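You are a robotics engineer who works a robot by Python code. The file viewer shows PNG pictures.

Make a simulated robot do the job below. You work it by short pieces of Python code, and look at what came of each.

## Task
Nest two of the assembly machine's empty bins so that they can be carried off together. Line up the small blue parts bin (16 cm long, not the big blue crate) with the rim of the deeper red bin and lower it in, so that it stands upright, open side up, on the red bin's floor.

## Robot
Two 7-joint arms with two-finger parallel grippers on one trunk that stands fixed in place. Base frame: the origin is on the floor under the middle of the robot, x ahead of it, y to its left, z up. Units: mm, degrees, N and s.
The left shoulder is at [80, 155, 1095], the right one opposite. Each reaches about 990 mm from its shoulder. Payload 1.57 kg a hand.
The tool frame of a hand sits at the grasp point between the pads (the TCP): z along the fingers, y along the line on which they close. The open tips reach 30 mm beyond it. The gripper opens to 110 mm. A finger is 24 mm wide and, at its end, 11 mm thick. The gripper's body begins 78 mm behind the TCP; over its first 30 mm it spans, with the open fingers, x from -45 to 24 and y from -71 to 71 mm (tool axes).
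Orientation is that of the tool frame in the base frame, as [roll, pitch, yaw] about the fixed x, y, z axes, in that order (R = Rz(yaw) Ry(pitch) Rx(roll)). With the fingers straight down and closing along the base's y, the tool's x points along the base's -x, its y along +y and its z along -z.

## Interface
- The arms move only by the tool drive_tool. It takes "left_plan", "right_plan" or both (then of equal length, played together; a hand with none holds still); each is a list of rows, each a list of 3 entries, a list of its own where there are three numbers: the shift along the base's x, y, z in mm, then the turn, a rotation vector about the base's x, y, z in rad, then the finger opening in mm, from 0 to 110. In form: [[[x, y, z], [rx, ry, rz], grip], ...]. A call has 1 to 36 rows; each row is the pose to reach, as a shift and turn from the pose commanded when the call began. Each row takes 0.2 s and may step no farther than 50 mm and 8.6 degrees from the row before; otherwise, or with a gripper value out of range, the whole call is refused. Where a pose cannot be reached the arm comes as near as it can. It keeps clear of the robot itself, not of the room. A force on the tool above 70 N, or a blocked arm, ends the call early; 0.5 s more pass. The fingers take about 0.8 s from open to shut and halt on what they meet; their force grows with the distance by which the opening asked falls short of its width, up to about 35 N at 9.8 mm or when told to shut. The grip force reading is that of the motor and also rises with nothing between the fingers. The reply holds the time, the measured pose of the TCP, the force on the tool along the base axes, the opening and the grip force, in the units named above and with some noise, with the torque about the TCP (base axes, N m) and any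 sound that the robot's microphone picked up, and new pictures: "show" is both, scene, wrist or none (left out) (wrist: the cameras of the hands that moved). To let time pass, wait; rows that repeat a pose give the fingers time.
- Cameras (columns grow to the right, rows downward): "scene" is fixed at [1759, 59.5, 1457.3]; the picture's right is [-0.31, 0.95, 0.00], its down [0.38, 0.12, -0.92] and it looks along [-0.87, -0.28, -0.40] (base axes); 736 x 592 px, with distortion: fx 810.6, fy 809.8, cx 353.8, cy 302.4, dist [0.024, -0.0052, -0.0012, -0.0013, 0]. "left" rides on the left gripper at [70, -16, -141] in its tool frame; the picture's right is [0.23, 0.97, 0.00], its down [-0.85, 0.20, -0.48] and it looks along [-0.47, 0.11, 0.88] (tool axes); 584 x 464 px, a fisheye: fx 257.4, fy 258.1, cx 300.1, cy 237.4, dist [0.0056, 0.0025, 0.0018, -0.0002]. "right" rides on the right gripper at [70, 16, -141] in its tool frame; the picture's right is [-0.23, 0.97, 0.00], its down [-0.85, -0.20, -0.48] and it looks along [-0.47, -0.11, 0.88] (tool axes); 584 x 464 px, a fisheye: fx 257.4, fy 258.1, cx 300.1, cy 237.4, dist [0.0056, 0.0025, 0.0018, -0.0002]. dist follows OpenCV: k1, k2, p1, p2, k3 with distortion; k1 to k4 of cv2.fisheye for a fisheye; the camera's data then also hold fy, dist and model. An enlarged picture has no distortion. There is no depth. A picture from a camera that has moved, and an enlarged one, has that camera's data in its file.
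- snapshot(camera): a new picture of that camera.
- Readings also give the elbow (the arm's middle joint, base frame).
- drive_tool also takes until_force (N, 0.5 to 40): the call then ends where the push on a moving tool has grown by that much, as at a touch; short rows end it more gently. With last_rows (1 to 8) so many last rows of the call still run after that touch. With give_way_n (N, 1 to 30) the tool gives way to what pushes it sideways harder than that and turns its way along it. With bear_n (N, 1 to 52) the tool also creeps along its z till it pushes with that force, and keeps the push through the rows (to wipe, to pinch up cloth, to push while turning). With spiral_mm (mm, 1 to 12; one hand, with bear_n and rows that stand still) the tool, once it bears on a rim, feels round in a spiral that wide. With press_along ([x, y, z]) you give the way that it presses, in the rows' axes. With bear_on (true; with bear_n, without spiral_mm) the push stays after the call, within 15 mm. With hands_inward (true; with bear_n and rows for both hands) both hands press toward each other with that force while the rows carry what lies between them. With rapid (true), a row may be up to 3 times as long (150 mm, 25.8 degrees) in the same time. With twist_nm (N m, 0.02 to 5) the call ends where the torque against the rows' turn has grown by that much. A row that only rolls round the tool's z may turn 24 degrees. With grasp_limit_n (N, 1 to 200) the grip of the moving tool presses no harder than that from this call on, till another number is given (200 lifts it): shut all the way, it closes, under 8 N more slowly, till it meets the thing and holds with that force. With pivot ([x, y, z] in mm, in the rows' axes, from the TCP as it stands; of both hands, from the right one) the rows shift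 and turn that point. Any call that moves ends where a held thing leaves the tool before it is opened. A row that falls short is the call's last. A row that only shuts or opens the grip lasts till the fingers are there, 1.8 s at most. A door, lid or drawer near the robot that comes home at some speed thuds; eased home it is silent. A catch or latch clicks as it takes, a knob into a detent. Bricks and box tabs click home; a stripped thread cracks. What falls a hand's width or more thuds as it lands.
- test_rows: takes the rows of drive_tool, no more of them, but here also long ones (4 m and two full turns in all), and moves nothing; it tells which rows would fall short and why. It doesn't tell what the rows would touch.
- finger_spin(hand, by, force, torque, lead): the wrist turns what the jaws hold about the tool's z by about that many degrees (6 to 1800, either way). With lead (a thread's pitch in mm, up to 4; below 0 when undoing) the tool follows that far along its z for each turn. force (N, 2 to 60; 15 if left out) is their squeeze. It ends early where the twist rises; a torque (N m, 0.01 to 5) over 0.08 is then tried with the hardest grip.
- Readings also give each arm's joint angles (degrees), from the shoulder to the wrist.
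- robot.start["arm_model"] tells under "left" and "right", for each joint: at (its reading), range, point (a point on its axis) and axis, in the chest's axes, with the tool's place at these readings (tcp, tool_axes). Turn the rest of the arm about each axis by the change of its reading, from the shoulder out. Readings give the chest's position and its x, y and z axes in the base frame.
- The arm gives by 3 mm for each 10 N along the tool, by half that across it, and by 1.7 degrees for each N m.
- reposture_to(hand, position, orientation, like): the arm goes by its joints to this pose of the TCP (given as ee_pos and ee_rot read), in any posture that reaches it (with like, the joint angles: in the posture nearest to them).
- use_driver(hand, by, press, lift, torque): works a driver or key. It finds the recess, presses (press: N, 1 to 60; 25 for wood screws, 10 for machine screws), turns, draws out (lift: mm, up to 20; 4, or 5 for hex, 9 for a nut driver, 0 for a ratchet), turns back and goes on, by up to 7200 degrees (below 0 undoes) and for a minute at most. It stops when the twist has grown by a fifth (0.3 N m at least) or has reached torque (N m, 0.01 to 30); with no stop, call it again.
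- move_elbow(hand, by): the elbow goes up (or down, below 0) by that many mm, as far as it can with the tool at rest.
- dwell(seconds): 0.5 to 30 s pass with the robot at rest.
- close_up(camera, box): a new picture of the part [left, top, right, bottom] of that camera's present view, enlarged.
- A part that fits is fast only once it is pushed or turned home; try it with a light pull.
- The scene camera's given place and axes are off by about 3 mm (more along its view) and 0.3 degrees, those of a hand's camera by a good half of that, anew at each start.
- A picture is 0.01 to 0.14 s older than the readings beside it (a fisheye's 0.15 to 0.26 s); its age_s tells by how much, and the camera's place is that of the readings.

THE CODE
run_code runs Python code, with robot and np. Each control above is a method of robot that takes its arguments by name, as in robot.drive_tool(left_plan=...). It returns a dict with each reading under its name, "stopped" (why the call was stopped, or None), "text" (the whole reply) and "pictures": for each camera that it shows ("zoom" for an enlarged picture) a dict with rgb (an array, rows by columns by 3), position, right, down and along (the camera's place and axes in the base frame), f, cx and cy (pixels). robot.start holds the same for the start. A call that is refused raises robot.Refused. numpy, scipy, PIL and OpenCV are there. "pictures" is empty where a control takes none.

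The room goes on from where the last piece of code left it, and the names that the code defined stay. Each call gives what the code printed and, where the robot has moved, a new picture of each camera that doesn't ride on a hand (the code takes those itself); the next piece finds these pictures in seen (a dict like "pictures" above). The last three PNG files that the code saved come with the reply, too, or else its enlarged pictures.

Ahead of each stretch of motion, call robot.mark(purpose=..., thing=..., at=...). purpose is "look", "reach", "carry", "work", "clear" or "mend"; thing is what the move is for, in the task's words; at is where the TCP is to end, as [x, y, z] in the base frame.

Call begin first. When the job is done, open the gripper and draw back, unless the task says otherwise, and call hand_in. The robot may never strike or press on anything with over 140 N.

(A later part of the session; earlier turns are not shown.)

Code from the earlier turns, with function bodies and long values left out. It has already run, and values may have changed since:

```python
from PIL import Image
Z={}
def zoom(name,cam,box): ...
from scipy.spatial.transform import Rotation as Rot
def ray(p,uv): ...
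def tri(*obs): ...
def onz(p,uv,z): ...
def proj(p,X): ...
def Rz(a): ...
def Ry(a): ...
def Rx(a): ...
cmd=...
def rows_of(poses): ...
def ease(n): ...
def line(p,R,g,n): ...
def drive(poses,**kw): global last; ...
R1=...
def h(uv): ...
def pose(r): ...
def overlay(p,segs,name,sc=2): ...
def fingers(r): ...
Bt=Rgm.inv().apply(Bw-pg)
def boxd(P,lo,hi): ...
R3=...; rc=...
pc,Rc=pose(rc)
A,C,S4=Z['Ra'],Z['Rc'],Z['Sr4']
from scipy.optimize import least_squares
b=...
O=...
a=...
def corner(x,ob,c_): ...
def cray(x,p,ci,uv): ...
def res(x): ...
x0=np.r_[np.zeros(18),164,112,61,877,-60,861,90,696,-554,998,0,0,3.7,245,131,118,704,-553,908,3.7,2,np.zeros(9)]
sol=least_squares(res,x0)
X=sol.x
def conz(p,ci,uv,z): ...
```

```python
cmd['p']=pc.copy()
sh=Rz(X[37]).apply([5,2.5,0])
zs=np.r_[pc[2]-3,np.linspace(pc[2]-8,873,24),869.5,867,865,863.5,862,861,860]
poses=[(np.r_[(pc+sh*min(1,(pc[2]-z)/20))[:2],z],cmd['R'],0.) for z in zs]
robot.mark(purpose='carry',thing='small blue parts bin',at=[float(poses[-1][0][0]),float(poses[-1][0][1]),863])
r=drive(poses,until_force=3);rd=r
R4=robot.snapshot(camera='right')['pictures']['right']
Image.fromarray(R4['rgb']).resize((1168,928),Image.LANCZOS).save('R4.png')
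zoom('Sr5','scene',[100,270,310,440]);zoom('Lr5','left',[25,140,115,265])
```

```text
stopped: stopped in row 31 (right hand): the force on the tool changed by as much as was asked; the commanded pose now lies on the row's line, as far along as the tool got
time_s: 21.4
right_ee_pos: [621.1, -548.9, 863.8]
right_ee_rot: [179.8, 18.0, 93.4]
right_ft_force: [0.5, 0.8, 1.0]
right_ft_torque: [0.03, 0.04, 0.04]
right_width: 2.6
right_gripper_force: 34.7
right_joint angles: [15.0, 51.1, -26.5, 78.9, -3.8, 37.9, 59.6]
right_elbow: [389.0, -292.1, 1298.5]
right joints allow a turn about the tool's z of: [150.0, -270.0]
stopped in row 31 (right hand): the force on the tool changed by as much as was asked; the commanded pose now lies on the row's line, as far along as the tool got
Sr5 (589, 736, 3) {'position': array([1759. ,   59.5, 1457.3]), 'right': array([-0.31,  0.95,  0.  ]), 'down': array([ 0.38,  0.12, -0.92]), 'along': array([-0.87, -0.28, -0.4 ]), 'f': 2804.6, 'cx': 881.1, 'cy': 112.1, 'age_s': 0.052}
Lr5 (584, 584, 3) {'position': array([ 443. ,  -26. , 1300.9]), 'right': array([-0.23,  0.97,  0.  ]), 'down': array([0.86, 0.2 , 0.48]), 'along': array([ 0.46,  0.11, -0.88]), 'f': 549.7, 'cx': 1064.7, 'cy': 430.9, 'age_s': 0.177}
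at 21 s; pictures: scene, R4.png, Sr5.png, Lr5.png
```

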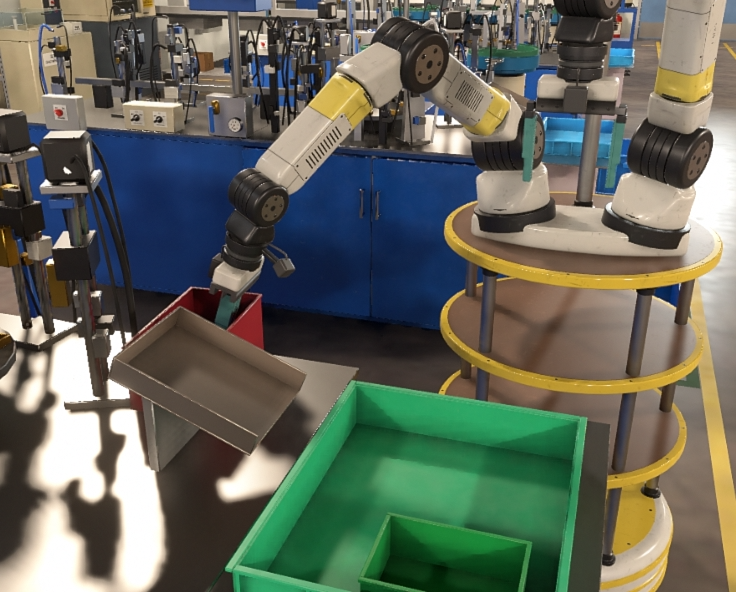

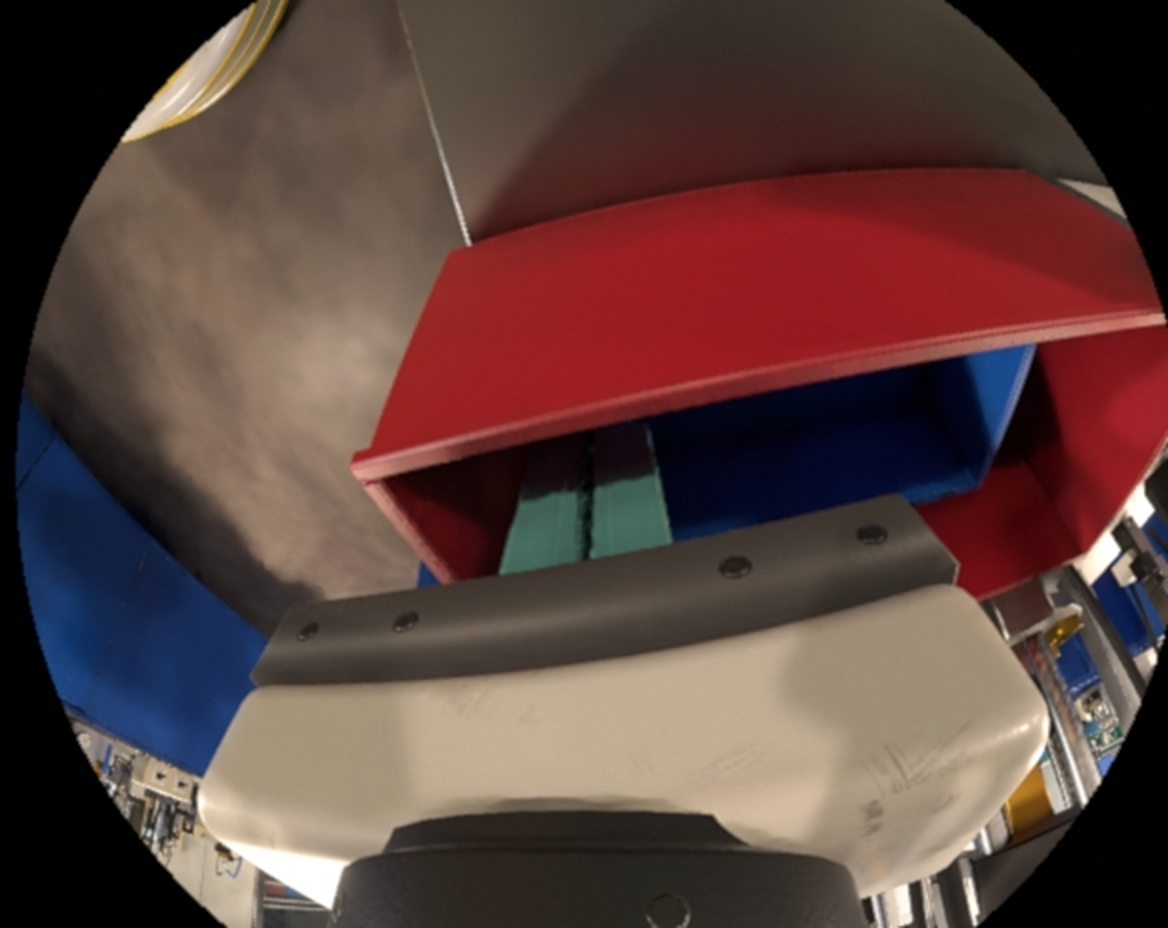

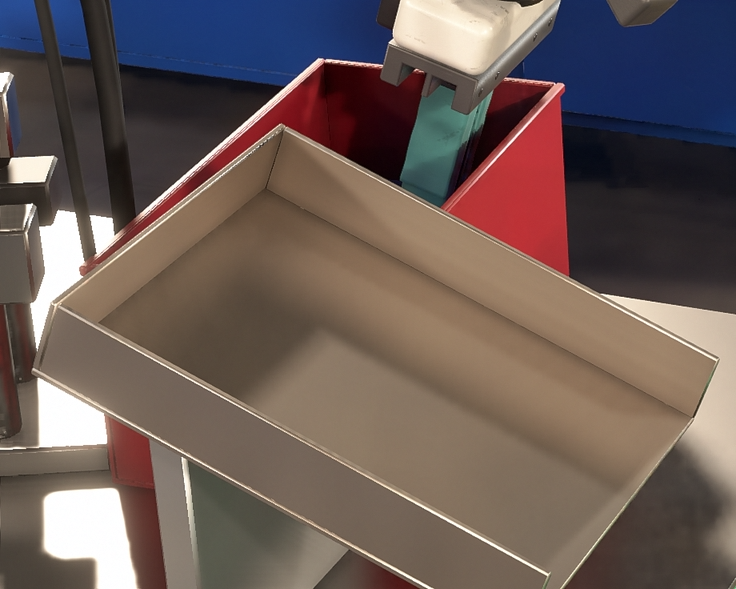

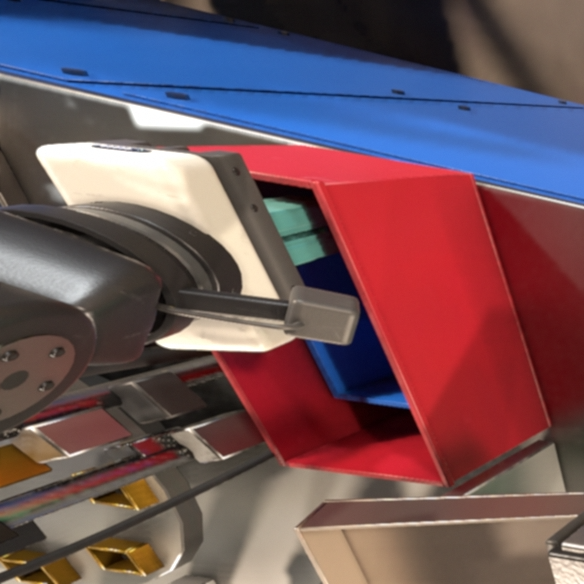

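```python
p0=cmd['p'].copy();R_=cmd['R']
up=p0+[0,0,170]
robot.mark(purpose='clear',thing='small blue parts bin',at=up.tolist())
poses=[(p0,R_,19.)]+[(p0+(up-p0)*u,R_,19.) for u in ease(11)]
r=drive(poses)
R5=robot.snapshot(camera='right')['pictures']['right']
zoom('Rend','right',[215,70,500,330]);zoom('Lend','left',[25,140,115,265])
pd_,Rd=pose(rd)
cs=[(-1,-1,0),(-1,1,0),(1,1,0),(1,-1,0),(-1,-1,0)]
bl=pd_+Rd.apply(Rc.inv().apply(np.array([corner(X,'b1',c) for c in cs])-pc))
print(bl)
overlay(Z['Rend'],[(bl,'yellow'),([corner(X,'r',c) for c in cs],'lime')],'Rend')
```

```text
stopped: None
time_s: 24.6
right_ee_pos: [622.4, -550.5, 1033.4]
right_ee_rot: [179.9, 17.9, 93.6]
right_ft_force: [-0.3, -0.4, 0.6]
right_ft_torque: [0.02, 0.01, -0.01]
right_width: 19.3
right_gripper_force: 0.0
right_joint angles: [12.0, 38.9, -28.5, 72.0, -5.3, 56.5, 56.4]
right_elbow: [340.5, -274.2, 1364.5]
right joints allow a turn about the tool's z of: [150.0, -250.0]
Rend (584, 584, 3) {'position': array([ 630.9, -437.8, 1146.7]), 'right': array([ 0.99, -0.16,  0.07]), 'down': array([-0.16, -0.68,  0.72]), 'along': array([-0.06, -0.72, -0.69]), 'f': 364.3, 'cx': 146.5, 'cy': 387.5, 'age_s': 0.232}
Lend (584, 584, 3) {'position': array([ 443. ,  -26. , 1300.9]), 'right': array([-0.23,  0.97,  0.  ]), 'down': array([0.86, 0.2 , 0.48]), 'along': array([ 0.46,  0.11, -0.88]), 'f': 549.7, 'cx': 1064.7, 'cy': 430.9, 'age_s': 0.181}
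[[ 621.82 -613.41  862.33]
 [ 614.34 -501.04  861.9 ]
 [ 777.53 -490.19  862.48]
 [ 785.01 -602.55  862.91]
 [ 621.82 -613.41  862.33]]
at 25 s; pictures: scene, Lend.png, Rend.png
```

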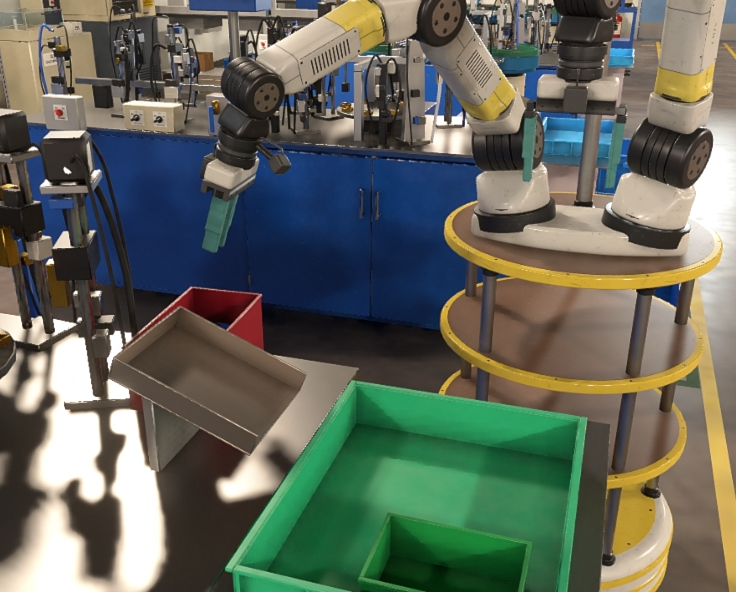

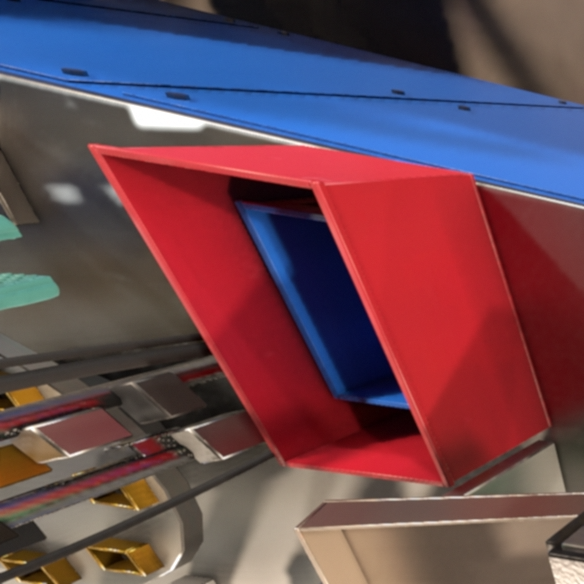

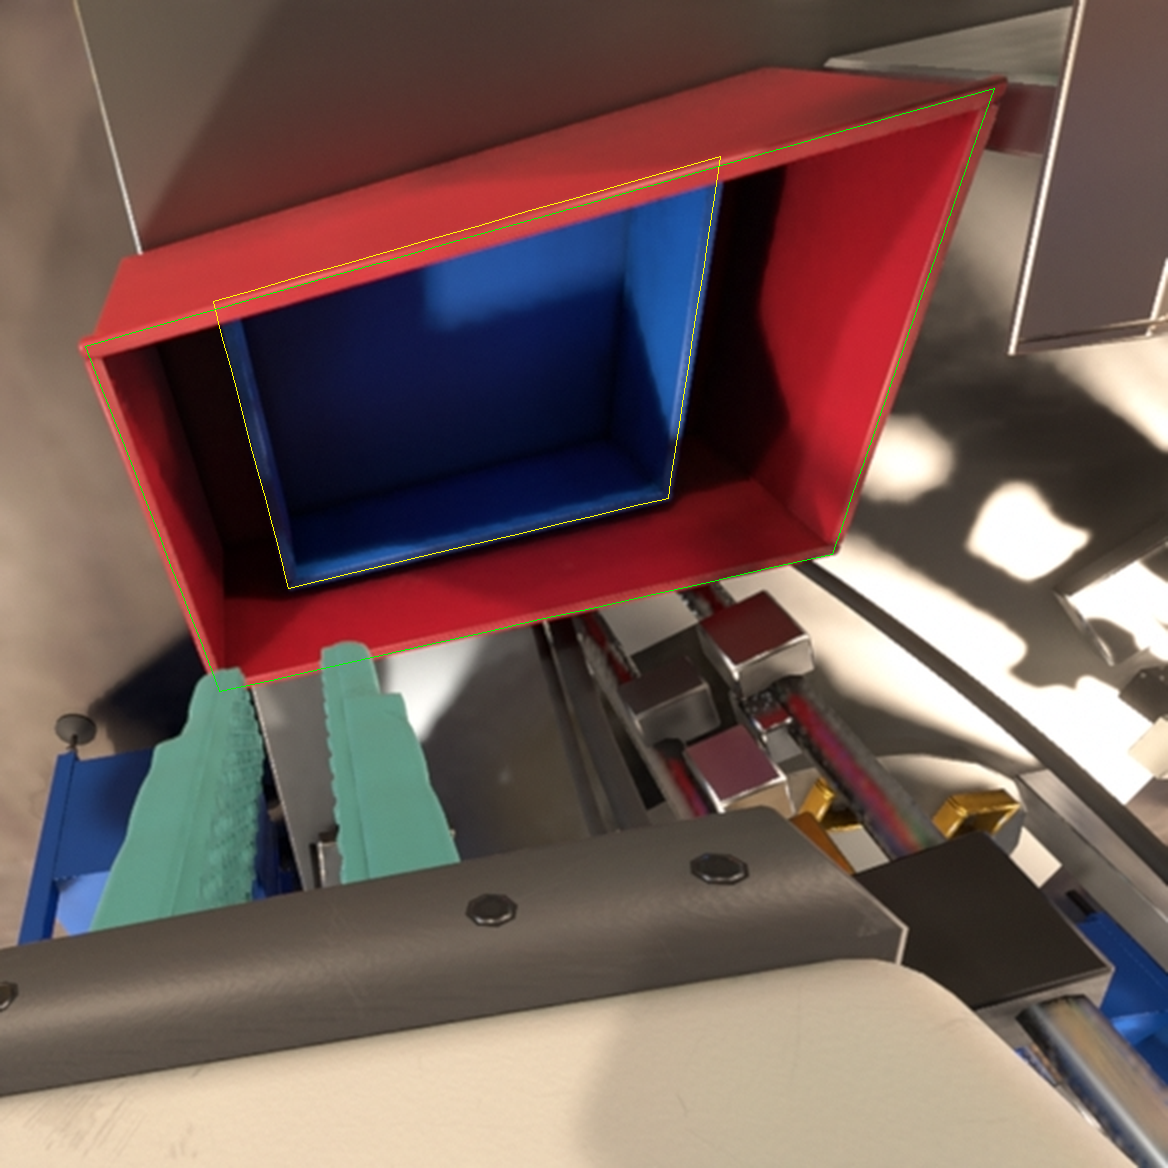

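Request:
hand_in()

```text
Handed in.
```

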